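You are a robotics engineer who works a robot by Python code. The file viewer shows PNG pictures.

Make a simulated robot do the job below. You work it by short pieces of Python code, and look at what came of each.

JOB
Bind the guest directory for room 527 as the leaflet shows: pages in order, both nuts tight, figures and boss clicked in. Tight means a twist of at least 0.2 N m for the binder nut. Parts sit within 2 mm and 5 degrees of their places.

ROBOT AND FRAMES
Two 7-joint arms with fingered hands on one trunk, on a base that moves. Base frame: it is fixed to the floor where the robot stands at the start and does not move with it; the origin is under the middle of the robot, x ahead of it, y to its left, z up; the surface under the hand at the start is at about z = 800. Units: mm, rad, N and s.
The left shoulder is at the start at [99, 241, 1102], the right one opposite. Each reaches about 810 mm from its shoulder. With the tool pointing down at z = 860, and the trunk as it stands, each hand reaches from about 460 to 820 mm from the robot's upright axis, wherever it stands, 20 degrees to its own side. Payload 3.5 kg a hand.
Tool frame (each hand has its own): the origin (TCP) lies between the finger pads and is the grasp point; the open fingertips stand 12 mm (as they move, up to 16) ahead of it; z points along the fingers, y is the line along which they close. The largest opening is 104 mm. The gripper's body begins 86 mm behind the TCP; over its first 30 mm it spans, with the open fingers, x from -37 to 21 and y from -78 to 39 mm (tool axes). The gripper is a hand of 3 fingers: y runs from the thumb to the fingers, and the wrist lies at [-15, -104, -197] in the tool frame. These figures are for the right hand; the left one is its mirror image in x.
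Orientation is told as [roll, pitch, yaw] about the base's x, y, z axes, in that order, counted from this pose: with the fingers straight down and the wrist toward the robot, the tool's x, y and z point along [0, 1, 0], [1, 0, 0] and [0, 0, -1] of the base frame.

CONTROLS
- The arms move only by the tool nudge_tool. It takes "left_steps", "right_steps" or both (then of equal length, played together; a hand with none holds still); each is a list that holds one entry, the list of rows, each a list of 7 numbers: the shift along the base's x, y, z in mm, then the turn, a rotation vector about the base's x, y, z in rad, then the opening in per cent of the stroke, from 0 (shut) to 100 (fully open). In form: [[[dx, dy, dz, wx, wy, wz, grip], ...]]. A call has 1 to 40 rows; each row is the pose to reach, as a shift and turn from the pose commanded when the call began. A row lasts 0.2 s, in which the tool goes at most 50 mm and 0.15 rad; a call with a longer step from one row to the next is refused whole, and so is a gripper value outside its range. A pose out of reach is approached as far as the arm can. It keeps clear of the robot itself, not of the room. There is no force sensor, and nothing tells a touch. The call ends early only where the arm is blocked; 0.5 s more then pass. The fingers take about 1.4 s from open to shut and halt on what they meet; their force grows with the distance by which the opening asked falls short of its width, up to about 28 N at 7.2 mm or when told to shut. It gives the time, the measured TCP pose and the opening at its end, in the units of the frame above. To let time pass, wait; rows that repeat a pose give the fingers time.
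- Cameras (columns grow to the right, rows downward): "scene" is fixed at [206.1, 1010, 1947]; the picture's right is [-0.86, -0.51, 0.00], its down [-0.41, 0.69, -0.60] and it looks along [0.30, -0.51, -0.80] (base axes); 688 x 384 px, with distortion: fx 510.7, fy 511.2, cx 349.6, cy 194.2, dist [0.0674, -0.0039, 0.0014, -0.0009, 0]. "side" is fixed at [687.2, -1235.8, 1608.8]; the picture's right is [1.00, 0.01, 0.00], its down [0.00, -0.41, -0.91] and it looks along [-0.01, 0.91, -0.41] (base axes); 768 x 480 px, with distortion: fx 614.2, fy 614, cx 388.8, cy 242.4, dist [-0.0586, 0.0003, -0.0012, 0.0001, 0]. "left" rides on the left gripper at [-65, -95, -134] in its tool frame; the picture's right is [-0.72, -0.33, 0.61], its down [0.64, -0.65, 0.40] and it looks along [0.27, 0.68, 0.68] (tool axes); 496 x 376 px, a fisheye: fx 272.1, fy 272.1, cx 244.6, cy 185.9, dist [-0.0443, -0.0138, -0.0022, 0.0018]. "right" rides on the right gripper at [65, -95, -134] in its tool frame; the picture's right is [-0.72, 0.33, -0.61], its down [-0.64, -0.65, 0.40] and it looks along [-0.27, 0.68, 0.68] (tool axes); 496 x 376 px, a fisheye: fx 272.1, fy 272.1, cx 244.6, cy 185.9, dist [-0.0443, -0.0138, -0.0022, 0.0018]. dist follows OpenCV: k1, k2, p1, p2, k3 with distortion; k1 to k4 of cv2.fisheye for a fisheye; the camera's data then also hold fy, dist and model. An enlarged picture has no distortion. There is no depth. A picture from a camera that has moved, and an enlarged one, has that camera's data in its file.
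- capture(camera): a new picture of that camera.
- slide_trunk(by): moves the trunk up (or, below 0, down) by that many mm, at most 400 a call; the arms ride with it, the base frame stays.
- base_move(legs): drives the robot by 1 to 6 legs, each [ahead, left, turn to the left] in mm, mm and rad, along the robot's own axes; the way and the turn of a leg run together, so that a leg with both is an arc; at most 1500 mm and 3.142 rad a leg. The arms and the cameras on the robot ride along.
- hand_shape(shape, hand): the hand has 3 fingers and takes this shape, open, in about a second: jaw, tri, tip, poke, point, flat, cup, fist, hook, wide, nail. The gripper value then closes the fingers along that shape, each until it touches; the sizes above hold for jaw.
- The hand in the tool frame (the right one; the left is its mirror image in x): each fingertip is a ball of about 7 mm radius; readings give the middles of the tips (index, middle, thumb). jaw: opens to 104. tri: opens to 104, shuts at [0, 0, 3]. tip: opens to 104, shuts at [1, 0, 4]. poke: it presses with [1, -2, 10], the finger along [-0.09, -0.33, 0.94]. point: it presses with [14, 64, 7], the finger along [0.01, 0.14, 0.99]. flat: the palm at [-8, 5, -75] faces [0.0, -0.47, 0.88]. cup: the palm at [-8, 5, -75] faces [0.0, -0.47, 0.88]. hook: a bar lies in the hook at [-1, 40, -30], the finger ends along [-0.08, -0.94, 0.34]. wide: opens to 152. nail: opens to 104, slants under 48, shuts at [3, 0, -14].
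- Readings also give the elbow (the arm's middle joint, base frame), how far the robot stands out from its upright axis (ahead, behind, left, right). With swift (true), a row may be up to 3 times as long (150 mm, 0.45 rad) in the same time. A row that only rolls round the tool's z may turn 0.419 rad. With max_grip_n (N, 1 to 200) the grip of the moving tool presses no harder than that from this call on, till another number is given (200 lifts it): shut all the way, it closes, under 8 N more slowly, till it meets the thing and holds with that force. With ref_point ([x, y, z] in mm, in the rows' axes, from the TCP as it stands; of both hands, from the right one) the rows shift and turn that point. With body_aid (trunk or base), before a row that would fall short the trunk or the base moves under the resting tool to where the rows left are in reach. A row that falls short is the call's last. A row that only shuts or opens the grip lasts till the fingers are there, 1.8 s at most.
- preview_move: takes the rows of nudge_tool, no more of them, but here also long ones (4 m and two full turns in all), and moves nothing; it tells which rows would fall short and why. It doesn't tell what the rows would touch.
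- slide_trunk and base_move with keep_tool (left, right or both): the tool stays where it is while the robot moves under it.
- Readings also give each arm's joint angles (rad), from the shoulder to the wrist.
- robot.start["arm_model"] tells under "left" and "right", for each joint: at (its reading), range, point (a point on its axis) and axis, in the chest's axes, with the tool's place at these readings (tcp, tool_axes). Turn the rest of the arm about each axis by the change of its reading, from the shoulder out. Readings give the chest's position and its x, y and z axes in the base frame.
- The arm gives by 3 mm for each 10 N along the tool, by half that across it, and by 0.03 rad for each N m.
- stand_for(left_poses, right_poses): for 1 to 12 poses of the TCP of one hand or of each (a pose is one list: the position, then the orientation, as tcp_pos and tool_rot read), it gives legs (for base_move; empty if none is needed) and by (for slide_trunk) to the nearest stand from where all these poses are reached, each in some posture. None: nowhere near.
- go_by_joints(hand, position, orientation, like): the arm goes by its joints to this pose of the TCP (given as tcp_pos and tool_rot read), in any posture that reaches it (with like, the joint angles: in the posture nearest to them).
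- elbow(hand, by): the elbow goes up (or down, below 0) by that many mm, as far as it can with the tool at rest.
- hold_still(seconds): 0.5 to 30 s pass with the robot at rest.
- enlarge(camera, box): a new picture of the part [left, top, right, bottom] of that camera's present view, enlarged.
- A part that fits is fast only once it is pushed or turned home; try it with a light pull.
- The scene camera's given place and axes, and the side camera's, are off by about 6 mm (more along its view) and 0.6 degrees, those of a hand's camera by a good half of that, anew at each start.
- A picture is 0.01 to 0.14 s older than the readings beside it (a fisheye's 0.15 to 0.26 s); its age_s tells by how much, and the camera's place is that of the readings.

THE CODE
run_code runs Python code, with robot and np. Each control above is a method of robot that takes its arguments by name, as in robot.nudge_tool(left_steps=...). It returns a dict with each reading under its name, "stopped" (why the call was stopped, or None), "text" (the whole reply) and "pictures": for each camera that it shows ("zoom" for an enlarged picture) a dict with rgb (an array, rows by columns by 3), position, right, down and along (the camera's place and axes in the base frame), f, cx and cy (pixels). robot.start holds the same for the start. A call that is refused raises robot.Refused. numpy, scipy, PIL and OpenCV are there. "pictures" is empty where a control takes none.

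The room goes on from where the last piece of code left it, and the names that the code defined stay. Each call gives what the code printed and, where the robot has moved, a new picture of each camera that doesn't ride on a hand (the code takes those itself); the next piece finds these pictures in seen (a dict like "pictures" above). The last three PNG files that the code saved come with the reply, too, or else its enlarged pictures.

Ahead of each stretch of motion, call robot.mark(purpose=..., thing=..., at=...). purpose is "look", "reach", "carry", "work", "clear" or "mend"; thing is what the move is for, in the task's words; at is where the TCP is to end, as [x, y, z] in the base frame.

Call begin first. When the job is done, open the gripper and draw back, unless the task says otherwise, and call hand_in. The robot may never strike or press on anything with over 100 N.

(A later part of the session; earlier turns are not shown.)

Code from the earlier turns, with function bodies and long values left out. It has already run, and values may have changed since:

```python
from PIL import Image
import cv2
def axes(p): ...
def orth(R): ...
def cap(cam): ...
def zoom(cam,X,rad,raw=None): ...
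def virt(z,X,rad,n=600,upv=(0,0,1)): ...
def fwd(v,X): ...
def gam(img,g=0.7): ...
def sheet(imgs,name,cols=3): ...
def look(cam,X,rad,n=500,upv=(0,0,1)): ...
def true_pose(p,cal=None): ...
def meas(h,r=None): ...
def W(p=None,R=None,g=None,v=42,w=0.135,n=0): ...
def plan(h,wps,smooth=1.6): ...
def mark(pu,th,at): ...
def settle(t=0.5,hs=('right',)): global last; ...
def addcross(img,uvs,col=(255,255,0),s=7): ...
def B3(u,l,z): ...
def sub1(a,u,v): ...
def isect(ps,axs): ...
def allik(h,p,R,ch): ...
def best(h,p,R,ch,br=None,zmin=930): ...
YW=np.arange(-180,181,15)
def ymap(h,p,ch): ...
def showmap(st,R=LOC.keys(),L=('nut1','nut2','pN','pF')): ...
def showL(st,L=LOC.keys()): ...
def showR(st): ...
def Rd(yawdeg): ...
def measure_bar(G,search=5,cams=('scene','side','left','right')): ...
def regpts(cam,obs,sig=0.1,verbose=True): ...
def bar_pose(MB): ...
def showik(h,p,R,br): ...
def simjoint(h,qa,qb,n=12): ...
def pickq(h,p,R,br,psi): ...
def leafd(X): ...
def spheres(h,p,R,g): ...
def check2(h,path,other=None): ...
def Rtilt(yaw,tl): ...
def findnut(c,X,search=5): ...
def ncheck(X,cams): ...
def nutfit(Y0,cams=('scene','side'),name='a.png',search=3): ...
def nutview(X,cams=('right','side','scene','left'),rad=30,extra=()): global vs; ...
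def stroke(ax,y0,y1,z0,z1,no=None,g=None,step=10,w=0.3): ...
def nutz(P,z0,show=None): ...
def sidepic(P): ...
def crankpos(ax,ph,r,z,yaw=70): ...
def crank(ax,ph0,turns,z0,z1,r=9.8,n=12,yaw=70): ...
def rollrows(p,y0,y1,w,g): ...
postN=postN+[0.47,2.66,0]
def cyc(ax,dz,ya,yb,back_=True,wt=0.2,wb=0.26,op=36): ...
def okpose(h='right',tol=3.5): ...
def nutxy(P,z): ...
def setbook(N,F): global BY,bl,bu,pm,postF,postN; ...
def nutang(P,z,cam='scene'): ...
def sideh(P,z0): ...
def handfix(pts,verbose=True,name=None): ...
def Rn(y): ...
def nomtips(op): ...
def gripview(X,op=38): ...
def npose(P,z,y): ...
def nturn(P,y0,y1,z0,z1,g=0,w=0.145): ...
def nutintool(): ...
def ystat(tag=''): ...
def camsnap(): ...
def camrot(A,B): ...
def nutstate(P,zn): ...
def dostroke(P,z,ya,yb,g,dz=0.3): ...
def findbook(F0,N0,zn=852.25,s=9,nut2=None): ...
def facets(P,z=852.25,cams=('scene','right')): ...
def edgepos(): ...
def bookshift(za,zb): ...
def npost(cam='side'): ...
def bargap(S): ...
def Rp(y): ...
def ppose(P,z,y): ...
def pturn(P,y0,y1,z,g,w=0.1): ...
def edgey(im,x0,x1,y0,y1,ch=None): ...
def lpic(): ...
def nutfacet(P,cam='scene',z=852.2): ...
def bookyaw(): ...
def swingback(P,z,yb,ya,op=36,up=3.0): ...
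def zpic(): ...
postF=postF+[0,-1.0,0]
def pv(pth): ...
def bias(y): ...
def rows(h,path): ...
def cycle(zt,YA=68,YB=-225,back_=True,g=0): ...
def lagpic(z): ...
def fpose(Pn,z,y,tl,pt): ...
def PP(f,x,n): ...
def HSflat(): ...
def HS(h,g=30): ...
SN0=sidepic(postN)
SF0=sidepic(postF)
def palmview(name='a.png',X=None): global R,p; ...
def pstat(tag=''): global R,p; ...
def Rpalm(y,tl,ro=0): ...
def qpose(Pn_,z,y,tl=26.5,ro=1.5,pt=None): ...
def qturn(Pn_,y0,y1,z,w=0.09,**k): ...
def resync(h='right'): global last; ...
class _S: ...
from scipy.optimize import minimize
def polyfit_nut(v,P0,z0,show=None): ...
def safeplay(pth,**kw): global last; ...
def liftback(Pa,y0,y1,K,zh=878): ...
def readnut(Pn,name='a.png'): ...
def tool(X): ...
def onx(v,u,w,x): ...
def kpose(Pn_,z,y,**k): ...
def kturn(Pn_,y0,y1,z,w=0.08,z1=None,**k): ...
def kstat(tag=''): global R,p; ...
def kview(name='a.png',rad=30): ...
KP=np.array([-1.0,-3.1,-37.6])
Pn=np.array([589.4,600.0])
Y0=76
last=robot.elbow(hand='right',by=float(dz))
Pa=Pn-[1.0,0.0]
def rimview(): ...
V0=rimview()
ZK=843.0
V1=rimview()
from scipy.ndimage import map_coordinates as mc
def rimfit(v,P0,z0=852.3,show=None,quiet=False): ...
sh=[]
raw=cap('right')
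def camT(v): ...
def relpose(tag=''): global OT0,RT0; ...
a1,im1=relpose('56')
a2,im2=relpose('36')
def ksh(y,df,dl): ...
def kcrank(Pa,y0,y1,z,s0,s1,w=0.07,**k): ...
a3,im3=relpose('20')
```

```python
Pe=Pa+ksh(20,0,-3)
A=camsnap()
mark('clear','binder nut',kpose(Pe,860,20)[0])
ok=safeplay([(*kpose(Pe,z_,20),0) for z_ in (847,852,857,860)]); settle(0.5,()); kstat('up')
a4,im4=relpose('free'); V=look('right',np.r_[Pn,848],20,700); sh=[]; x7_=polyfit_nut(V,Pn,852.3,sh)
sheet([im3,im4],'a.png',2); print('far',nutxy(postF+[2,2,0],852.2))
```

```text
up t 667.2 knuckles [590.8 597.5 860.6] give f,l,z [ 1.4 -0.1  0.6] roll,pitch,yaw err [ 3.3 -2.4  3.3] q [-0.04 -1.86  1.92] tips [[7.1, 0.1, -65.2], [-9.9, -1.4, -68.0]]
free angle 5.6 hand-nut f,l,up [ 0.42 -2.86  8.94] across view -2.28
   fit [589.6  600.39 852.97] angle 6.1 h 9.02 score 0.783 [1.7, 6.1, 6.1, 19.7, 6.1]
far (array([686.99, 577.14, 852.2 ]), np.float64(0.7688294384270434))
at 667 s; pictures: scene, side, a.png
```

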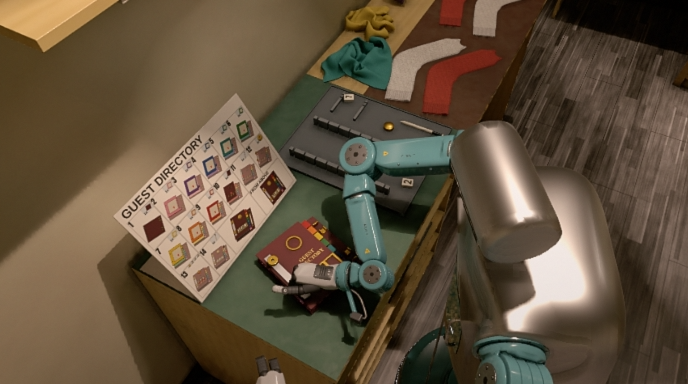

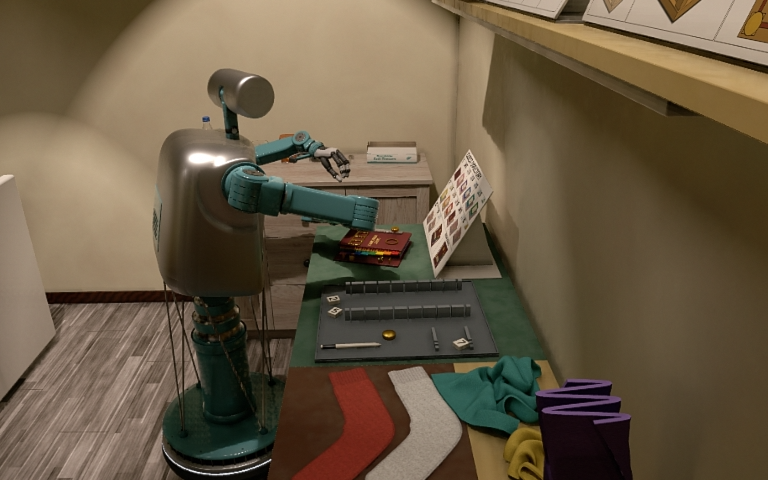

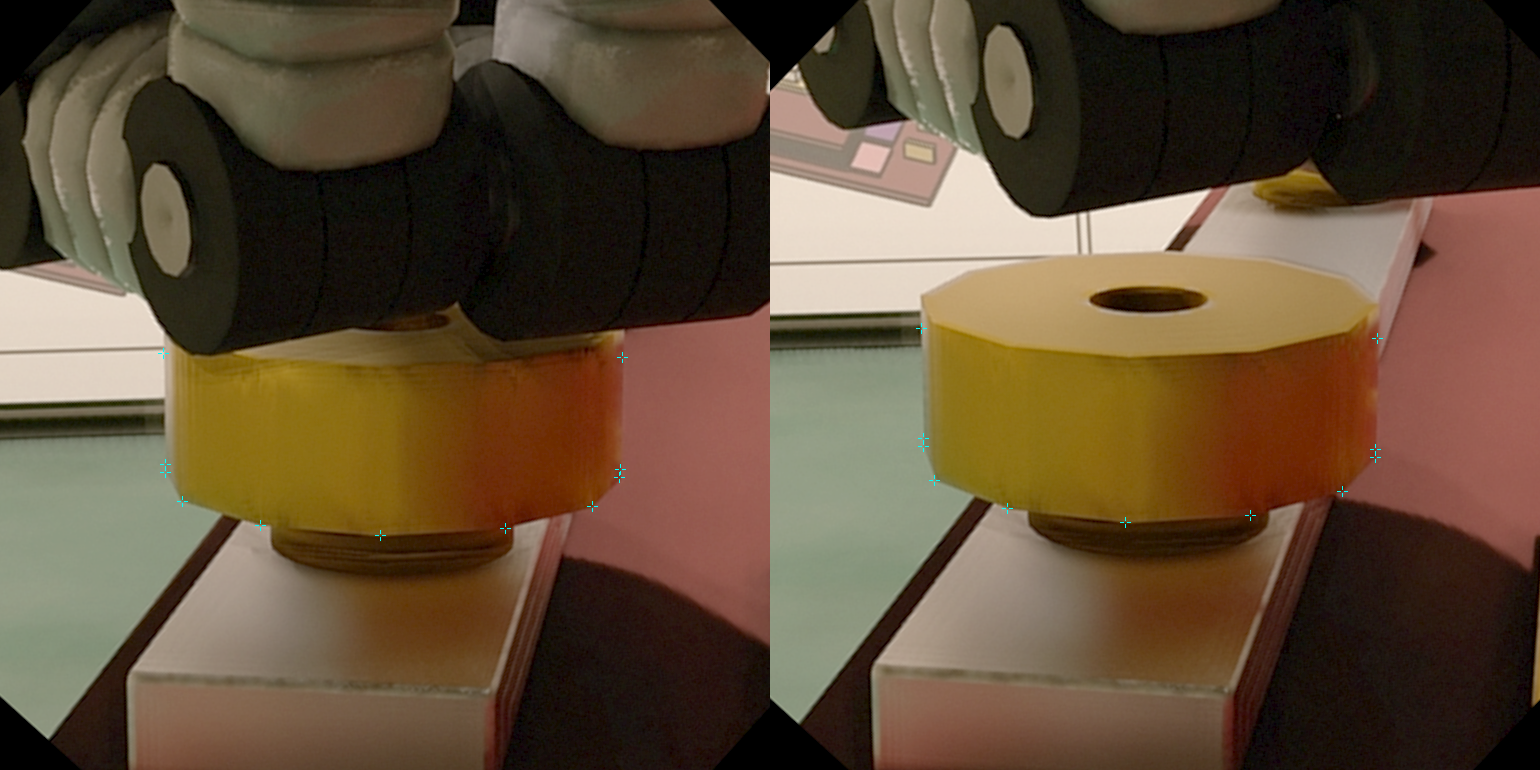

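```python
PnN=np.array([589.3,599.9]); Pf=np.array([686.9,577.2]); setbook(PnN,Pf)
print(facets(postF,852.2,('scene',))[0],nutz(postF,852.2).round(2))
Pn=Pf.copy(); Pa=Pn-[1.0,0.0]; Y0=68
pth=plan('right',[W(*kpose(Pe+[12,-3],868,26),0),W(*kpose(Pa-[8,-2],868,Y0-4),0),W(*kpose(Pa,860,Y0),0,v=8)])
full=pth+[(*kpose(Pa,843,Y0),0)]+kturn(Pa,Y0,12,843)
t_=pv(full); print(t_)
if 'every' in t_:
    mark('reach','binder nut',kpose(Pa,852,Y0)[0])
    ok=safeplay(pth); settle(0.5,()); kstat('hover'); print(last['right_elbow']); kview()
    a0,im0=relpose('free'); V=look('right',np.r_[Pn,848],20,700); sh=[]; x8_=polyfit_nut(V,Pn,852.3,sh); sheet(sh,'b.png',1)
```

```text
book [589.3 599.9 849.1] [686.9 577.2 849.1] dist 100.21 yaw -13.09
   facets [4.2] at [686.96 577.25]
[4.2] [686.81 577.2  852.14]
every row is in reach
hover t 669.9 knuckles [686.3 577.2 860. ] give f,l,z [ 0.1 -0.4  0. ] roll,pitch,yaw err [-2.4 -3.4  0.4] q [-0.53 -0.41  2.03] tips [[7.1, 0.1, -65.2], [-9.9, -1.4, -68.0]]
[612.5, 162.0, 1062.1]
free angle 4.6 hand-nut f,l,up [0.79 0.55 8.8 ] across view 0.86
   fit [687.01 576.54 851.6 ] angle 4.2 h 9.06 score 0.783 [4.2, 4.2, 4.2, 4.2, 4.2]
at 670 s; pictures: scene, side, a.png, b.png
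```

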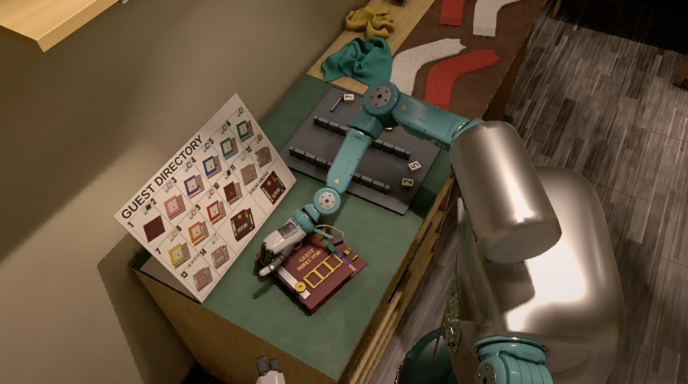

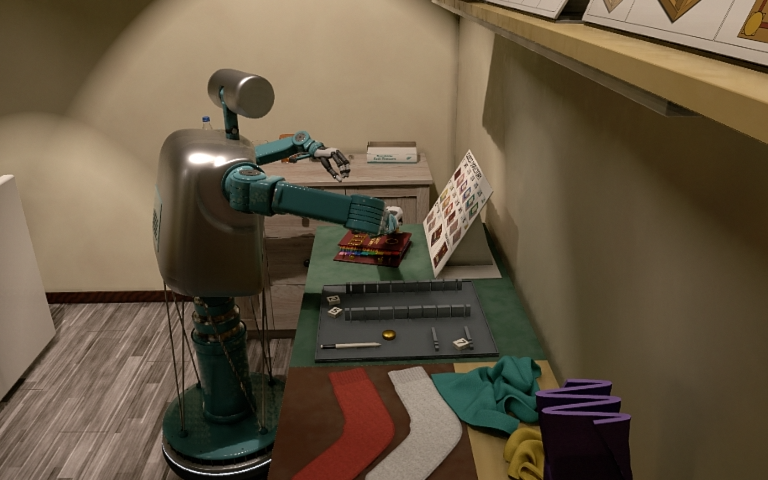

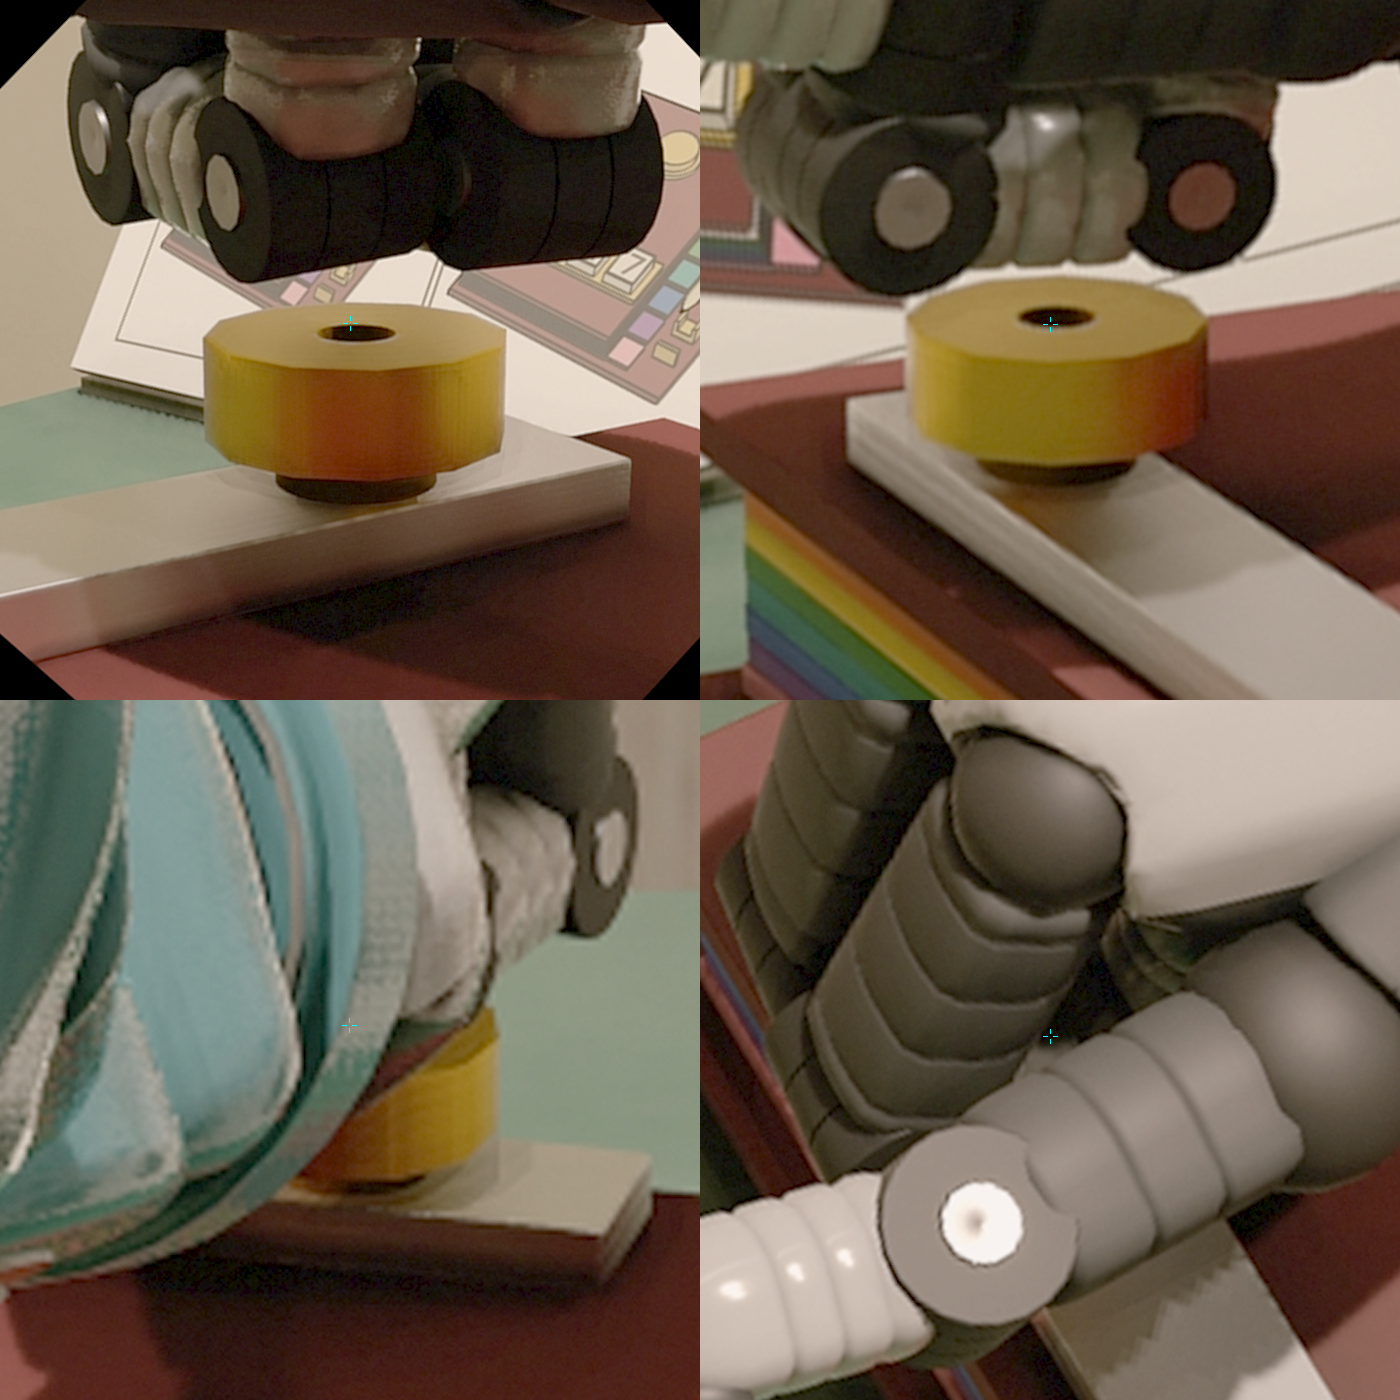

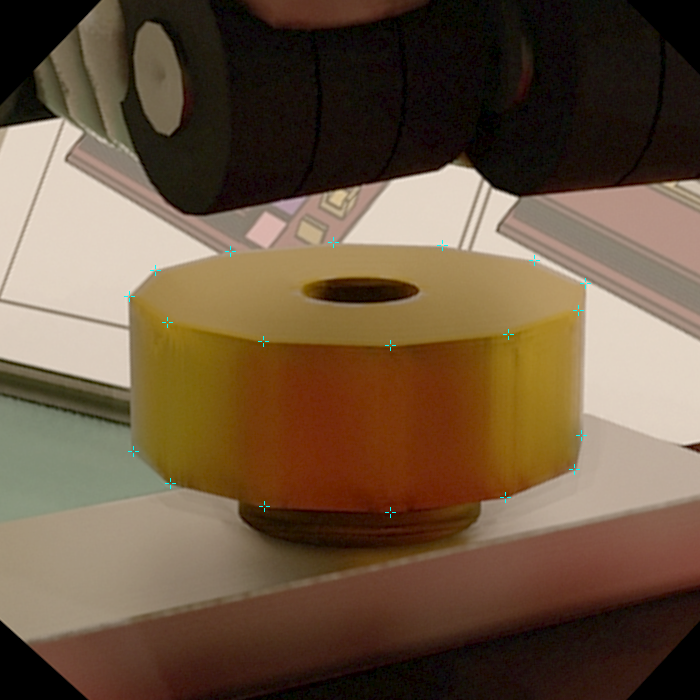

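```python
sh=[]
xa=polyfit_nut(SF0,np.array([684.45,575.2]),852.2,sh); xb=polyfit_nut(SN0,np.array([586.7,597.2]),852.3,sh)
SN1=sidepic(postN); xc=polyfit_nut(SN1,postN,852.3,sh)
print(facets(postN,852.3,('scene',))[0])
sheet(sh,'a.png',3)
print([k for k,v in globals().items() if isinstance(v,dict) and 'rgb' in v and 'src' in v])
```

```text
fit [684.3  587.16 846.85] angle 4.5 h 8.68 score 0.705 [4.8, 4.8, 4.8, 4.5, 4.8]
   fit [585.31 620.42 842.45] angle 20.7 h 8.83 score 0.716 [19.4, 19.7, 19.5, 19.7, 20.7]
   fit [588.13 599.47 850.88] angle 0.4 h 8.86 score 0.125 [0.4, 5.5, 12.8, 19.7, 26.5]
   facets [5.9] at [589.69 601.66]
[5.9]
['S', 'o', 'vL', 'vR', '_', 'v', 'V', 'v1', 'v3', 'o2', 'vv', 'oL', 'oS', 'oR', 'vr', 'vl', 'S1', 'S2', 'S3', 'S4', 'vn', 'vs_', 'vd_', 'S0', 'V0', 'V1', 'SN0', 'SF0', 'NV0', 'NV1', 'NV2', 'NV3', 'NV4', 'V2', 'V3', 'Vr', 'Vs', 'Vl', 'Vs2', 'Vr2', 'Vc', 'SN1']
at 670 s; pictures: a.png
```

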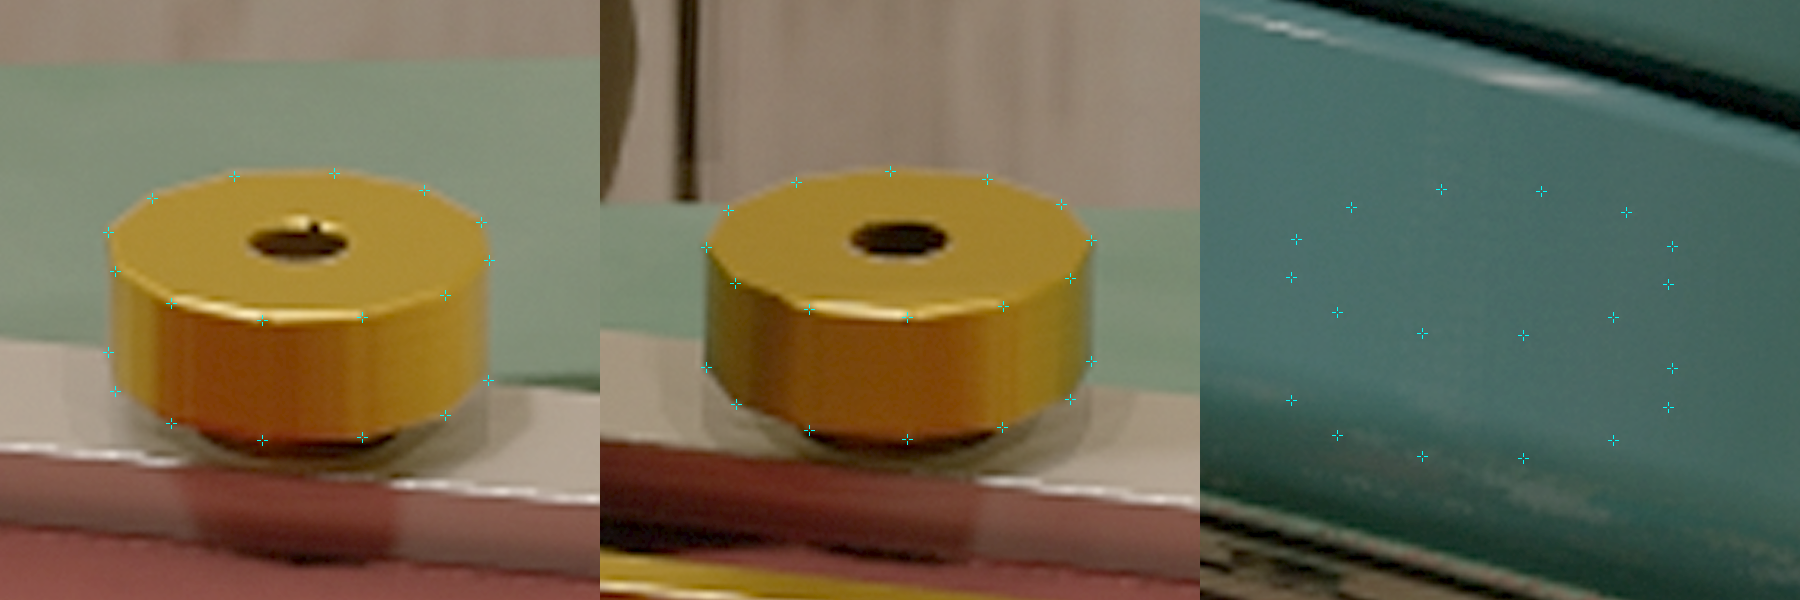

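```python
setbook(np.array([589.7,601.6]),Pf)
Pa=Pa+ksh(68,-0.5,-0.3); ZK=843.2
mark('work','binder nut',kpose(Pa,ZK,15)[0])
ok=safeplay([(*kpose(Pa,z_,Y0),0) for z_ in (856,852,848,845,ZK)]); kstat('press')
ims=[im0]
if ok:
    ok=safeplay(kcrank(Pa,68,50,ZK,(0,0),(0,-3))); settle(0.5,()); kstat('tw'); print('near',nutxy(postN,852.3))
    a1,im1=relpose('50'); ims.append(im1)
sheet(ims,'a.png',2)
```

```text
book [589.7 601.6 849.1] [686.9 577.2 849.1] dist 100.22 yaw -14.09
press t 671.3 knuckles [687.5 577.3 853.1] give f,l,z [ 1.2 -1.1  9.9] roll,pitch,yaw err [-13.8  -6.5  -3.7] q [-0.56 -0.4   2.03] tips [[7.1, 0.1, -65.2], [-9.9, -1.4, -68.0]]
tw t 673.3 knuckles [687.6 578.3 853.4] give f,l,z [ 2.3  2.8 10.2] roll,pitch,yaw err [-8.9 -4.5 10.9] q [-0.28 -0.86  1.92] tips [[7.1, 0.1, -65.2], [-10.6, -2.1, -67.2]]
near (array([589.74, 601.69, 852.3 ]), np.float64(0.7728656332943359))
50 angle 1.8 hand-nut f,l,up [1.63 1.08 2.88] across view 1.74
at 673 s; pictures: scene, side, a.png
```

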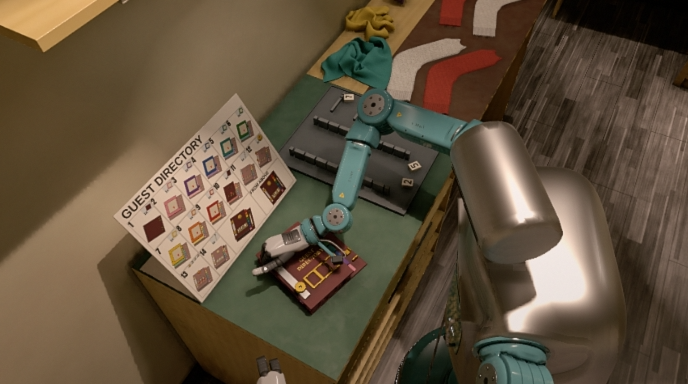

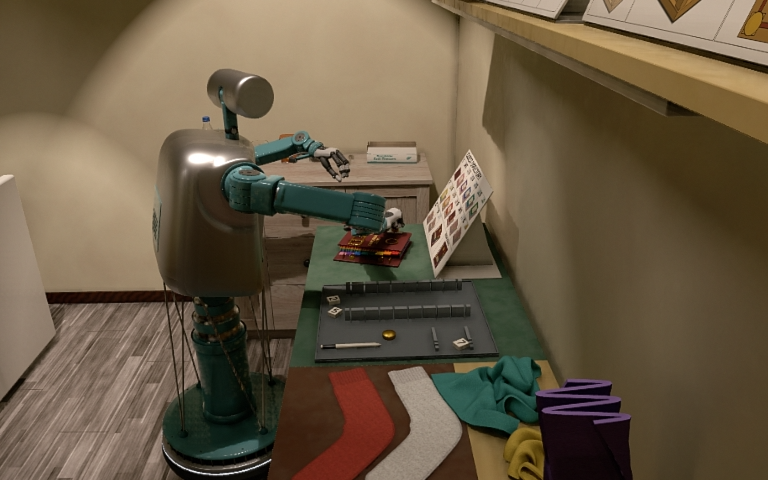

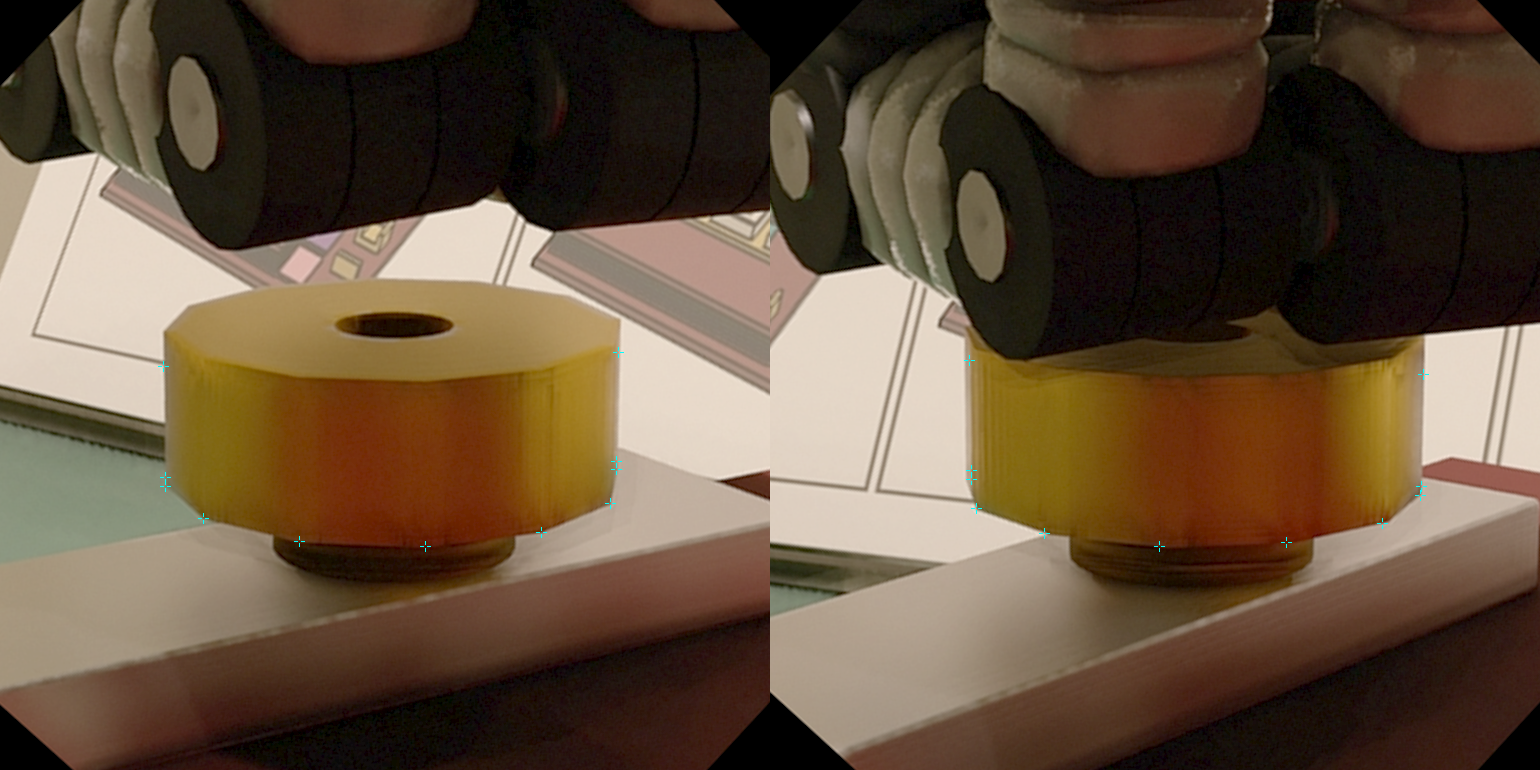

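```python
ok=safeplay(kcrank(Pa,50,30,ZK,(0,-3),(0,-3.5))); settle(0.5,()); kstat('tw'); print('near',nutxy(postN,852.3))
a2,im2=relpose('30'); sheet([im1,im2],'a.png',2)
```

```text
tw t 675.3 knuckles [689.  577.5 853.4] give f,l,z [ 3.   2.8 10.2] roll,pitch,yaw err [3.3 0.6 8.7] q [-0.11 -1.32  1.9 ] tips [[7.1, 0.1, -65.2], [-10.6, -2.1, -67.2]]
near (array([589.77, 601.63, 852.3 ]), np.float64(0.7767711066306634))
30 angle 5.2 hand-nut f,l,up [2.66 0.26 1.99] across view 1.53
at 675 s; pictures: scene, side, a.png
```

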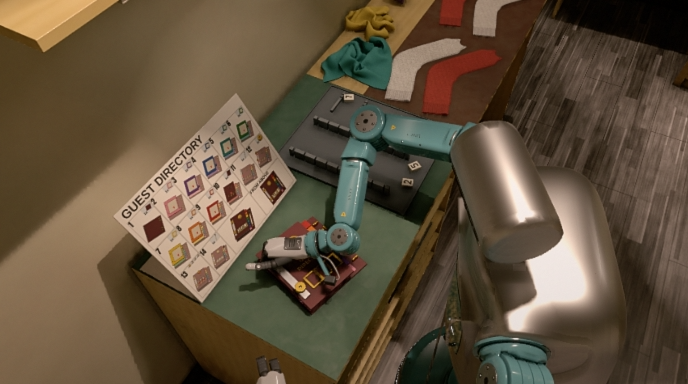

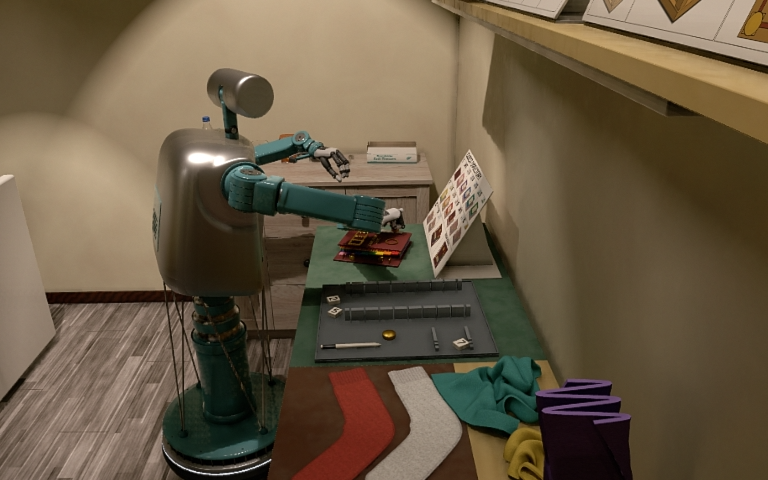

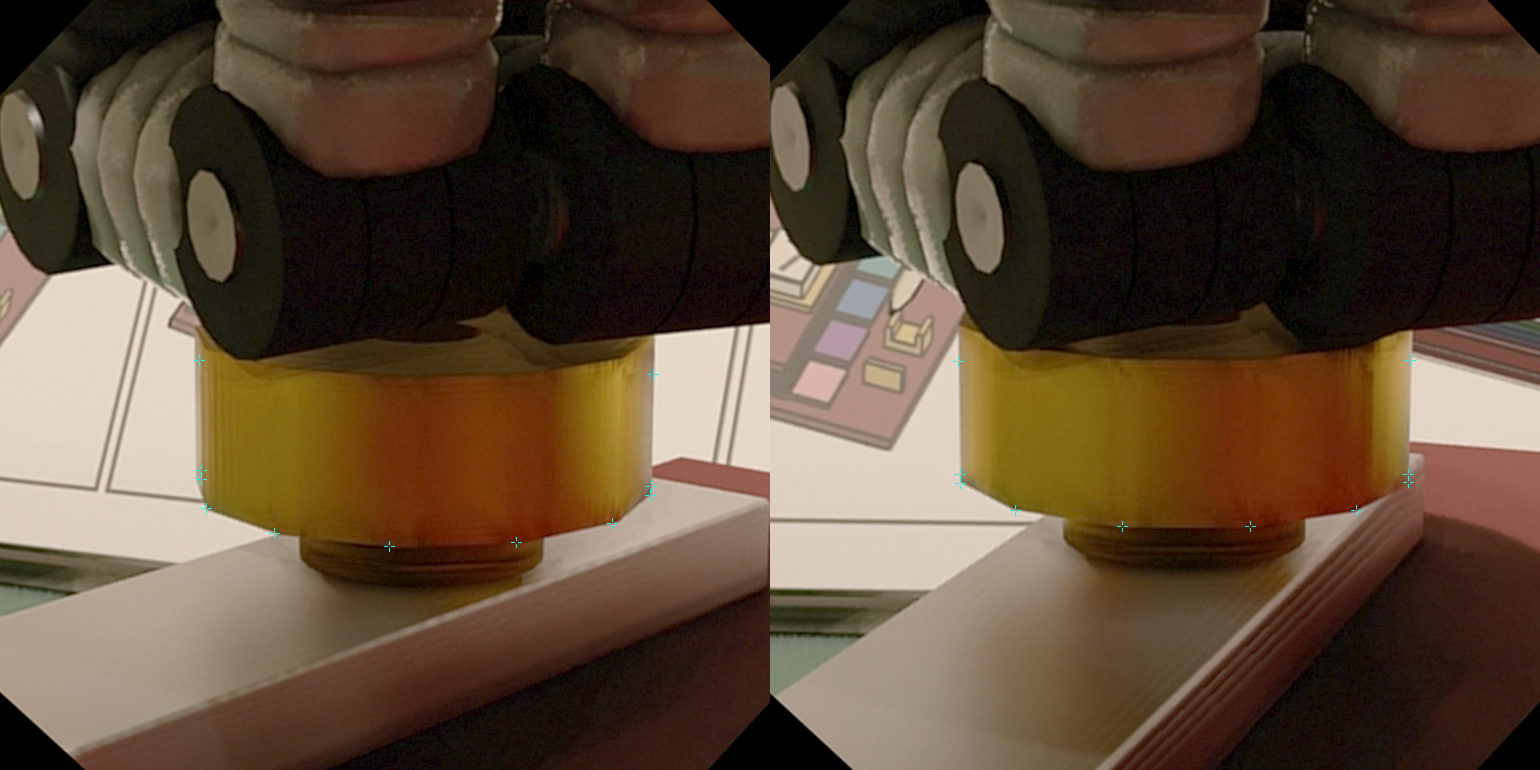

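```python
ZK2=841.6
pth=[(*kpose(Pa+ksh(28,-0.3,-3.8),842.3,28,tl=34.8),0)]+kcrank(Pa,28,14,ZK2,(-0.5,-4),(-1,-4.5),tl=34.2)
t_=pv(pth); print(t_)
ok=safeplay(pth); settle(0.5,()); kstat('tw'); print('near',nutxy(postN,852.3))
a3,im3=relpose('14')
Pe=Pa+ksh(14,-1,-4.5)
if ok:
    mark('clear','binder nut',kpose(Pe,860,14)[0])
    ok=safeplay([(*kpose(Pe,z_,14,tl=34.2),0) for z_ in (846,851,857,860)]); settle(0.5,()); kstat('up')
    a4,im4=relpose('free'); V=look('right',np.r_[Pn,848],20,700); sh=[]; x9_=polyfit_nut(V,Pn,852.3,sh)
    sheet([im3,im4],'a.png',2)
```

```text
every row is in reach
tw t 677.3 knuckles [688.9 577.9 852.5] give f,l,z [ 4.2  5.  10.9] roll,pitch,yaw err [4.1 2.9 9.5] q [ 0.02 -1.62  1.91] tips [[7.1, 0.1, -65.2], [-10.1, -2.0, -66.1]]
near (array([589.69, 601.52, 852.3 ]), np.float64(0.7632893079243995))
14 angle 3.8 hand-nut f,l,up [2.32 0.97 2.43] across view 1.98
up t 679.0 knuckles [688.6 572.5 859.8] give f,l,z [ 2.5 -0.2 -0.2] roll,pitch,yaw err [ 3.3 -0.1  5.9] q [ 0.03 -1.64  1.92] tips [[7.1, 0.1, -65.2], [-10.1, -1.7, -67.7]]
free angle 3.9 hand-nut f,l,up [ 0.52 -3.63  8.63] across view -2.90
   fit [684.97 575.28 852.35] angle 4.1 h 9.01 score 0.750 [4.1, 4.1, 4.1, 4.1, 4.0]
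at 679 s; pictures: scene, side, a.png
```

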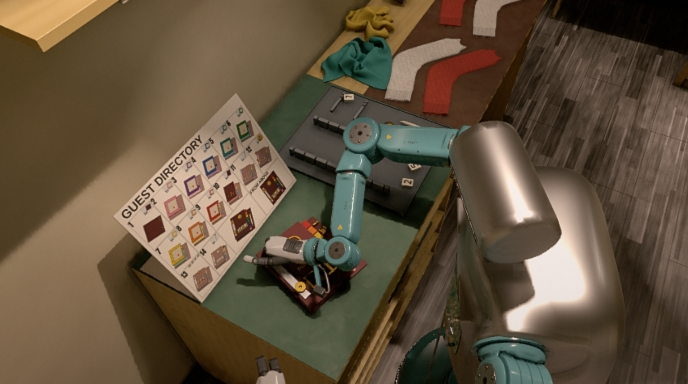

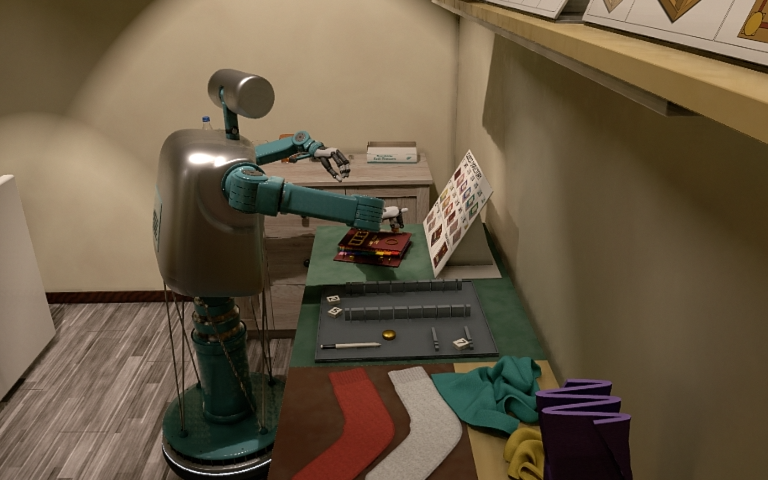

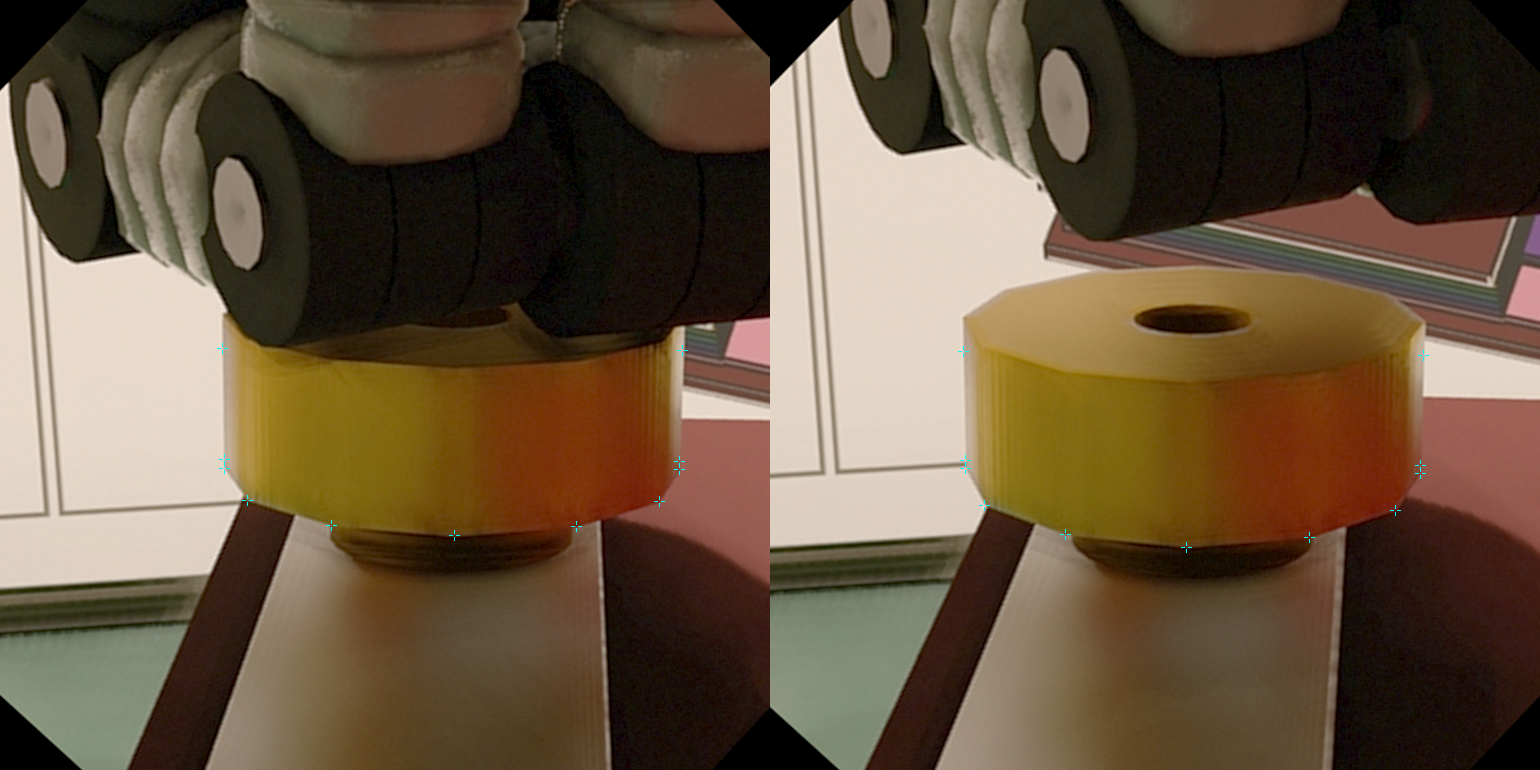

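```python
Pf=np.array([686.8,577.0]); Pa=Pf-[1.2,-0.2]
Xb=B3(45,12,826)
def snapL(): 
    raw=cap('left'); return [zoom('left',B3(50,8,832),34,raw),zoom('left',B3(-60,10,828),50,raw)]
L0=snapL(); Sd0=zoom('side',B3(70,-60,825),70)
mark('look','binder nut',kpose(Pa,843,14)[0])
ok=safeplay([(*kpose(Pe+(Pa-Pe)*a,z_,14),0) for a,z_ in ((0.6,858),(1,855),(1,851),(1,847),(1,843.5))]); settle(0.5,()); kstat('press')
L1=snapL(); Sd1=zoom('side',B3(70,-60,825),70)
print([l['box'] for l in L0],[l['box'] for l in L1],L0[0]['rgb'].shape)
v0=virt(L0[0],B3(50,8,828),28,800); v1=virt(L1[0],B3(50,8,828),28,800)
sheet([gam(v0['rgb'],0.55),gam(v1['rgb'],0.55)],'a.png',2)
```

```text
press t 680.8 knuckles [686.9 579.  852.3] give f,l,z [1.7 1.5 8.8] roll,pitch,yaw err [9.8 5.6 3.6] q [-0.   -1.64  1.93] tips [[7.1, 0.1, -65.2], [-10.1, -1.7, -67.7]]
[[320, 176, 359, 217], [345, 160, 413, 233]] [[320, 176, 359, 216], [344, 160, 413, 233]] (496, 496, 3)
at 681 s; pictures: scene, side, a.png
```

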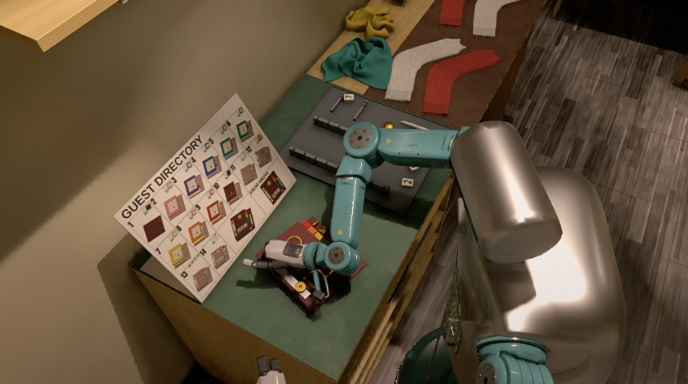

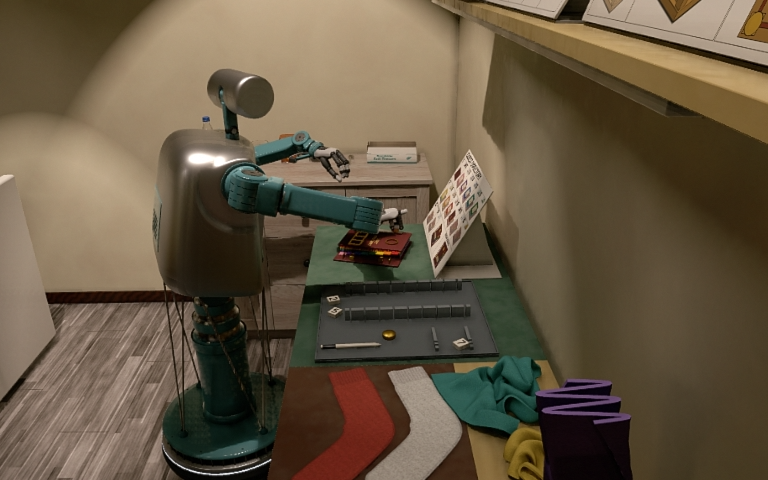

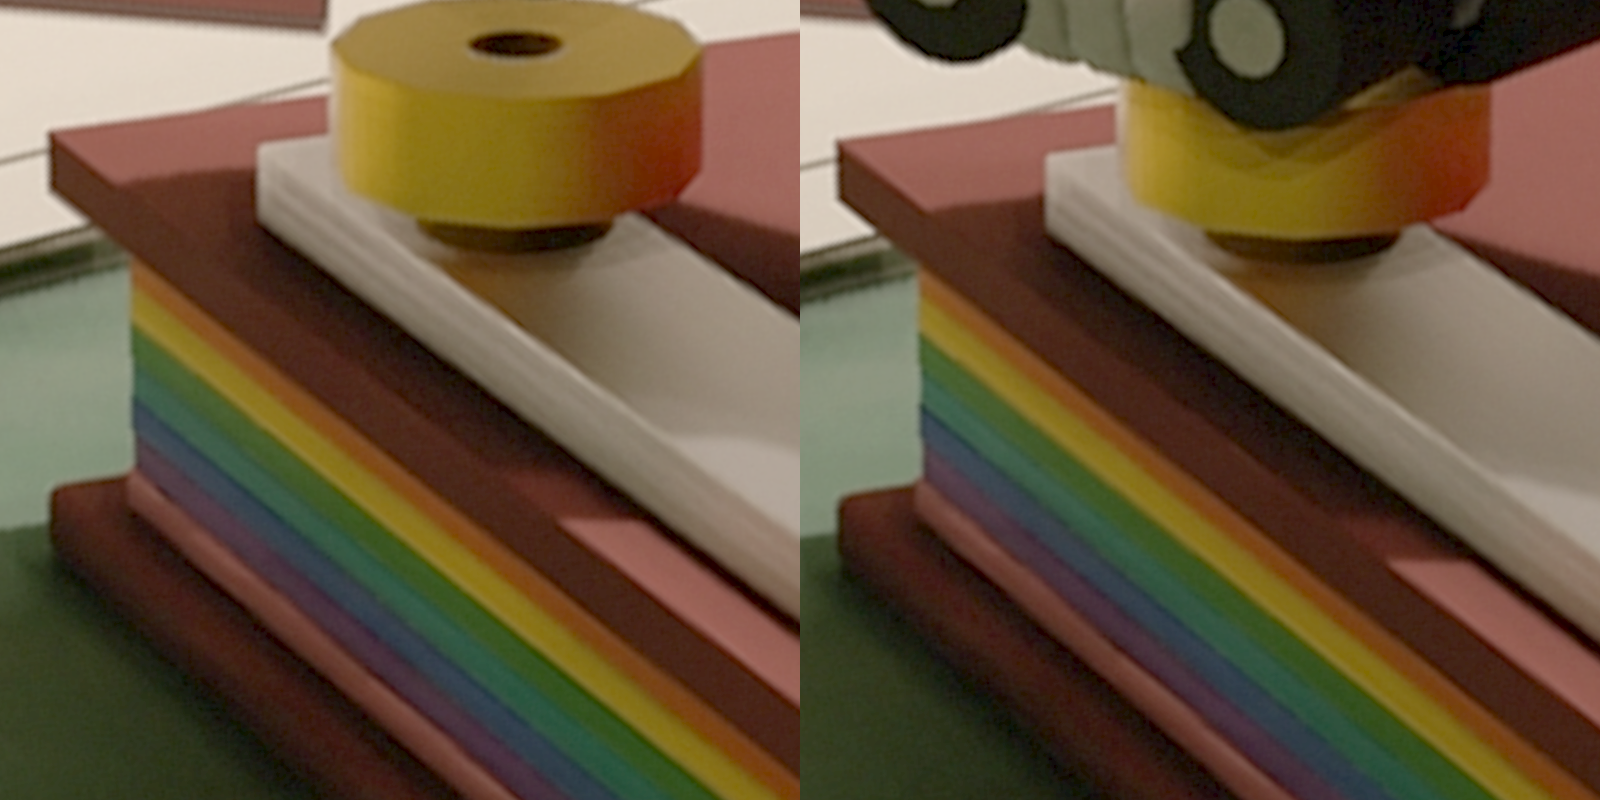

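```python
print(v0['rgb'].shape, v1['rgb'].shape)
sheet([v0['rgb'],v1['rgb']],'a.png',2)
```

```text
(800, 800, 3) (800, 800, 3)
at 681 s; pictures: a.png
```

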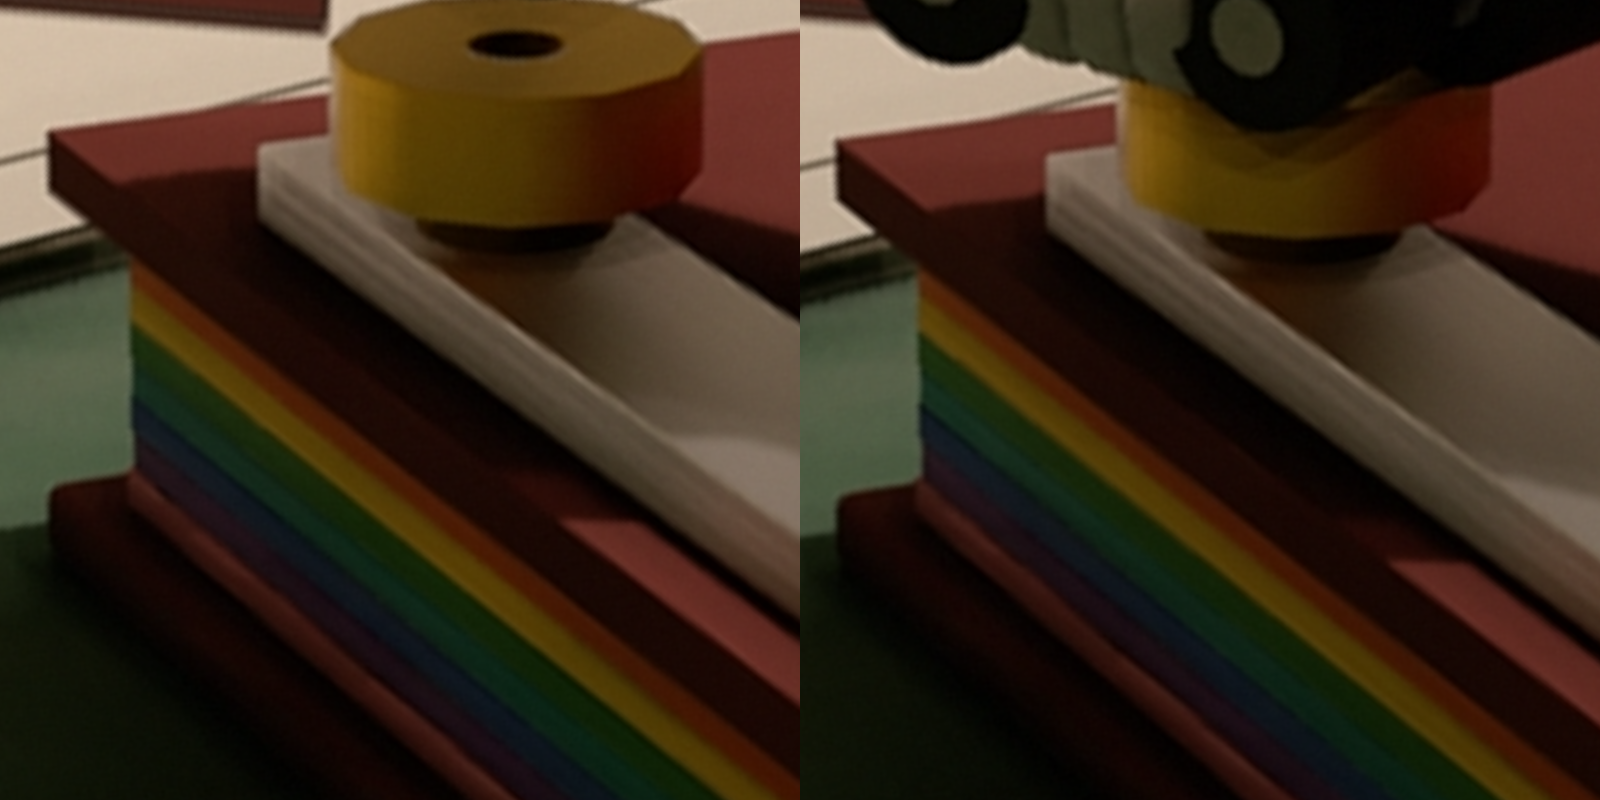

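```python
s=cap('scene'); Image.fromarray(s['rgb']).resize((1376,768),Image.LANCZOS).save('a.png')
s2=cap('side'); Image.fromarray(s2['rgb']).resize((1536,960),Image.LANCZOS).save('b.png')
print(last.keys())
print(YW)
```

```text
dict_keys(['stopped', 'text', 'time', 'left_tcp_pos', 'left_tool_rot', 'left_grip_width', 'left_shape', 'left_fingertips', 'left_joint angles', 'left_elbow', 'right_tcp_pos', 'right_tool_rot', 'right_grip_width', 'right_shape', 'right_fingertips', 'right_joint angles', 'right_elbow', 'trunk travel left (down, up)', 'robot x, y, heading', 'stands out', 'chest position', 'chest axes', 'pictures'])
[-180 -165 -150 -135 -120 -105  -90  -75  -60  -45  -30  -15    0   15   30   45   60   75   90  105  120  135  150  165  180]
at 681 s; pictures: a.png, b.png
```

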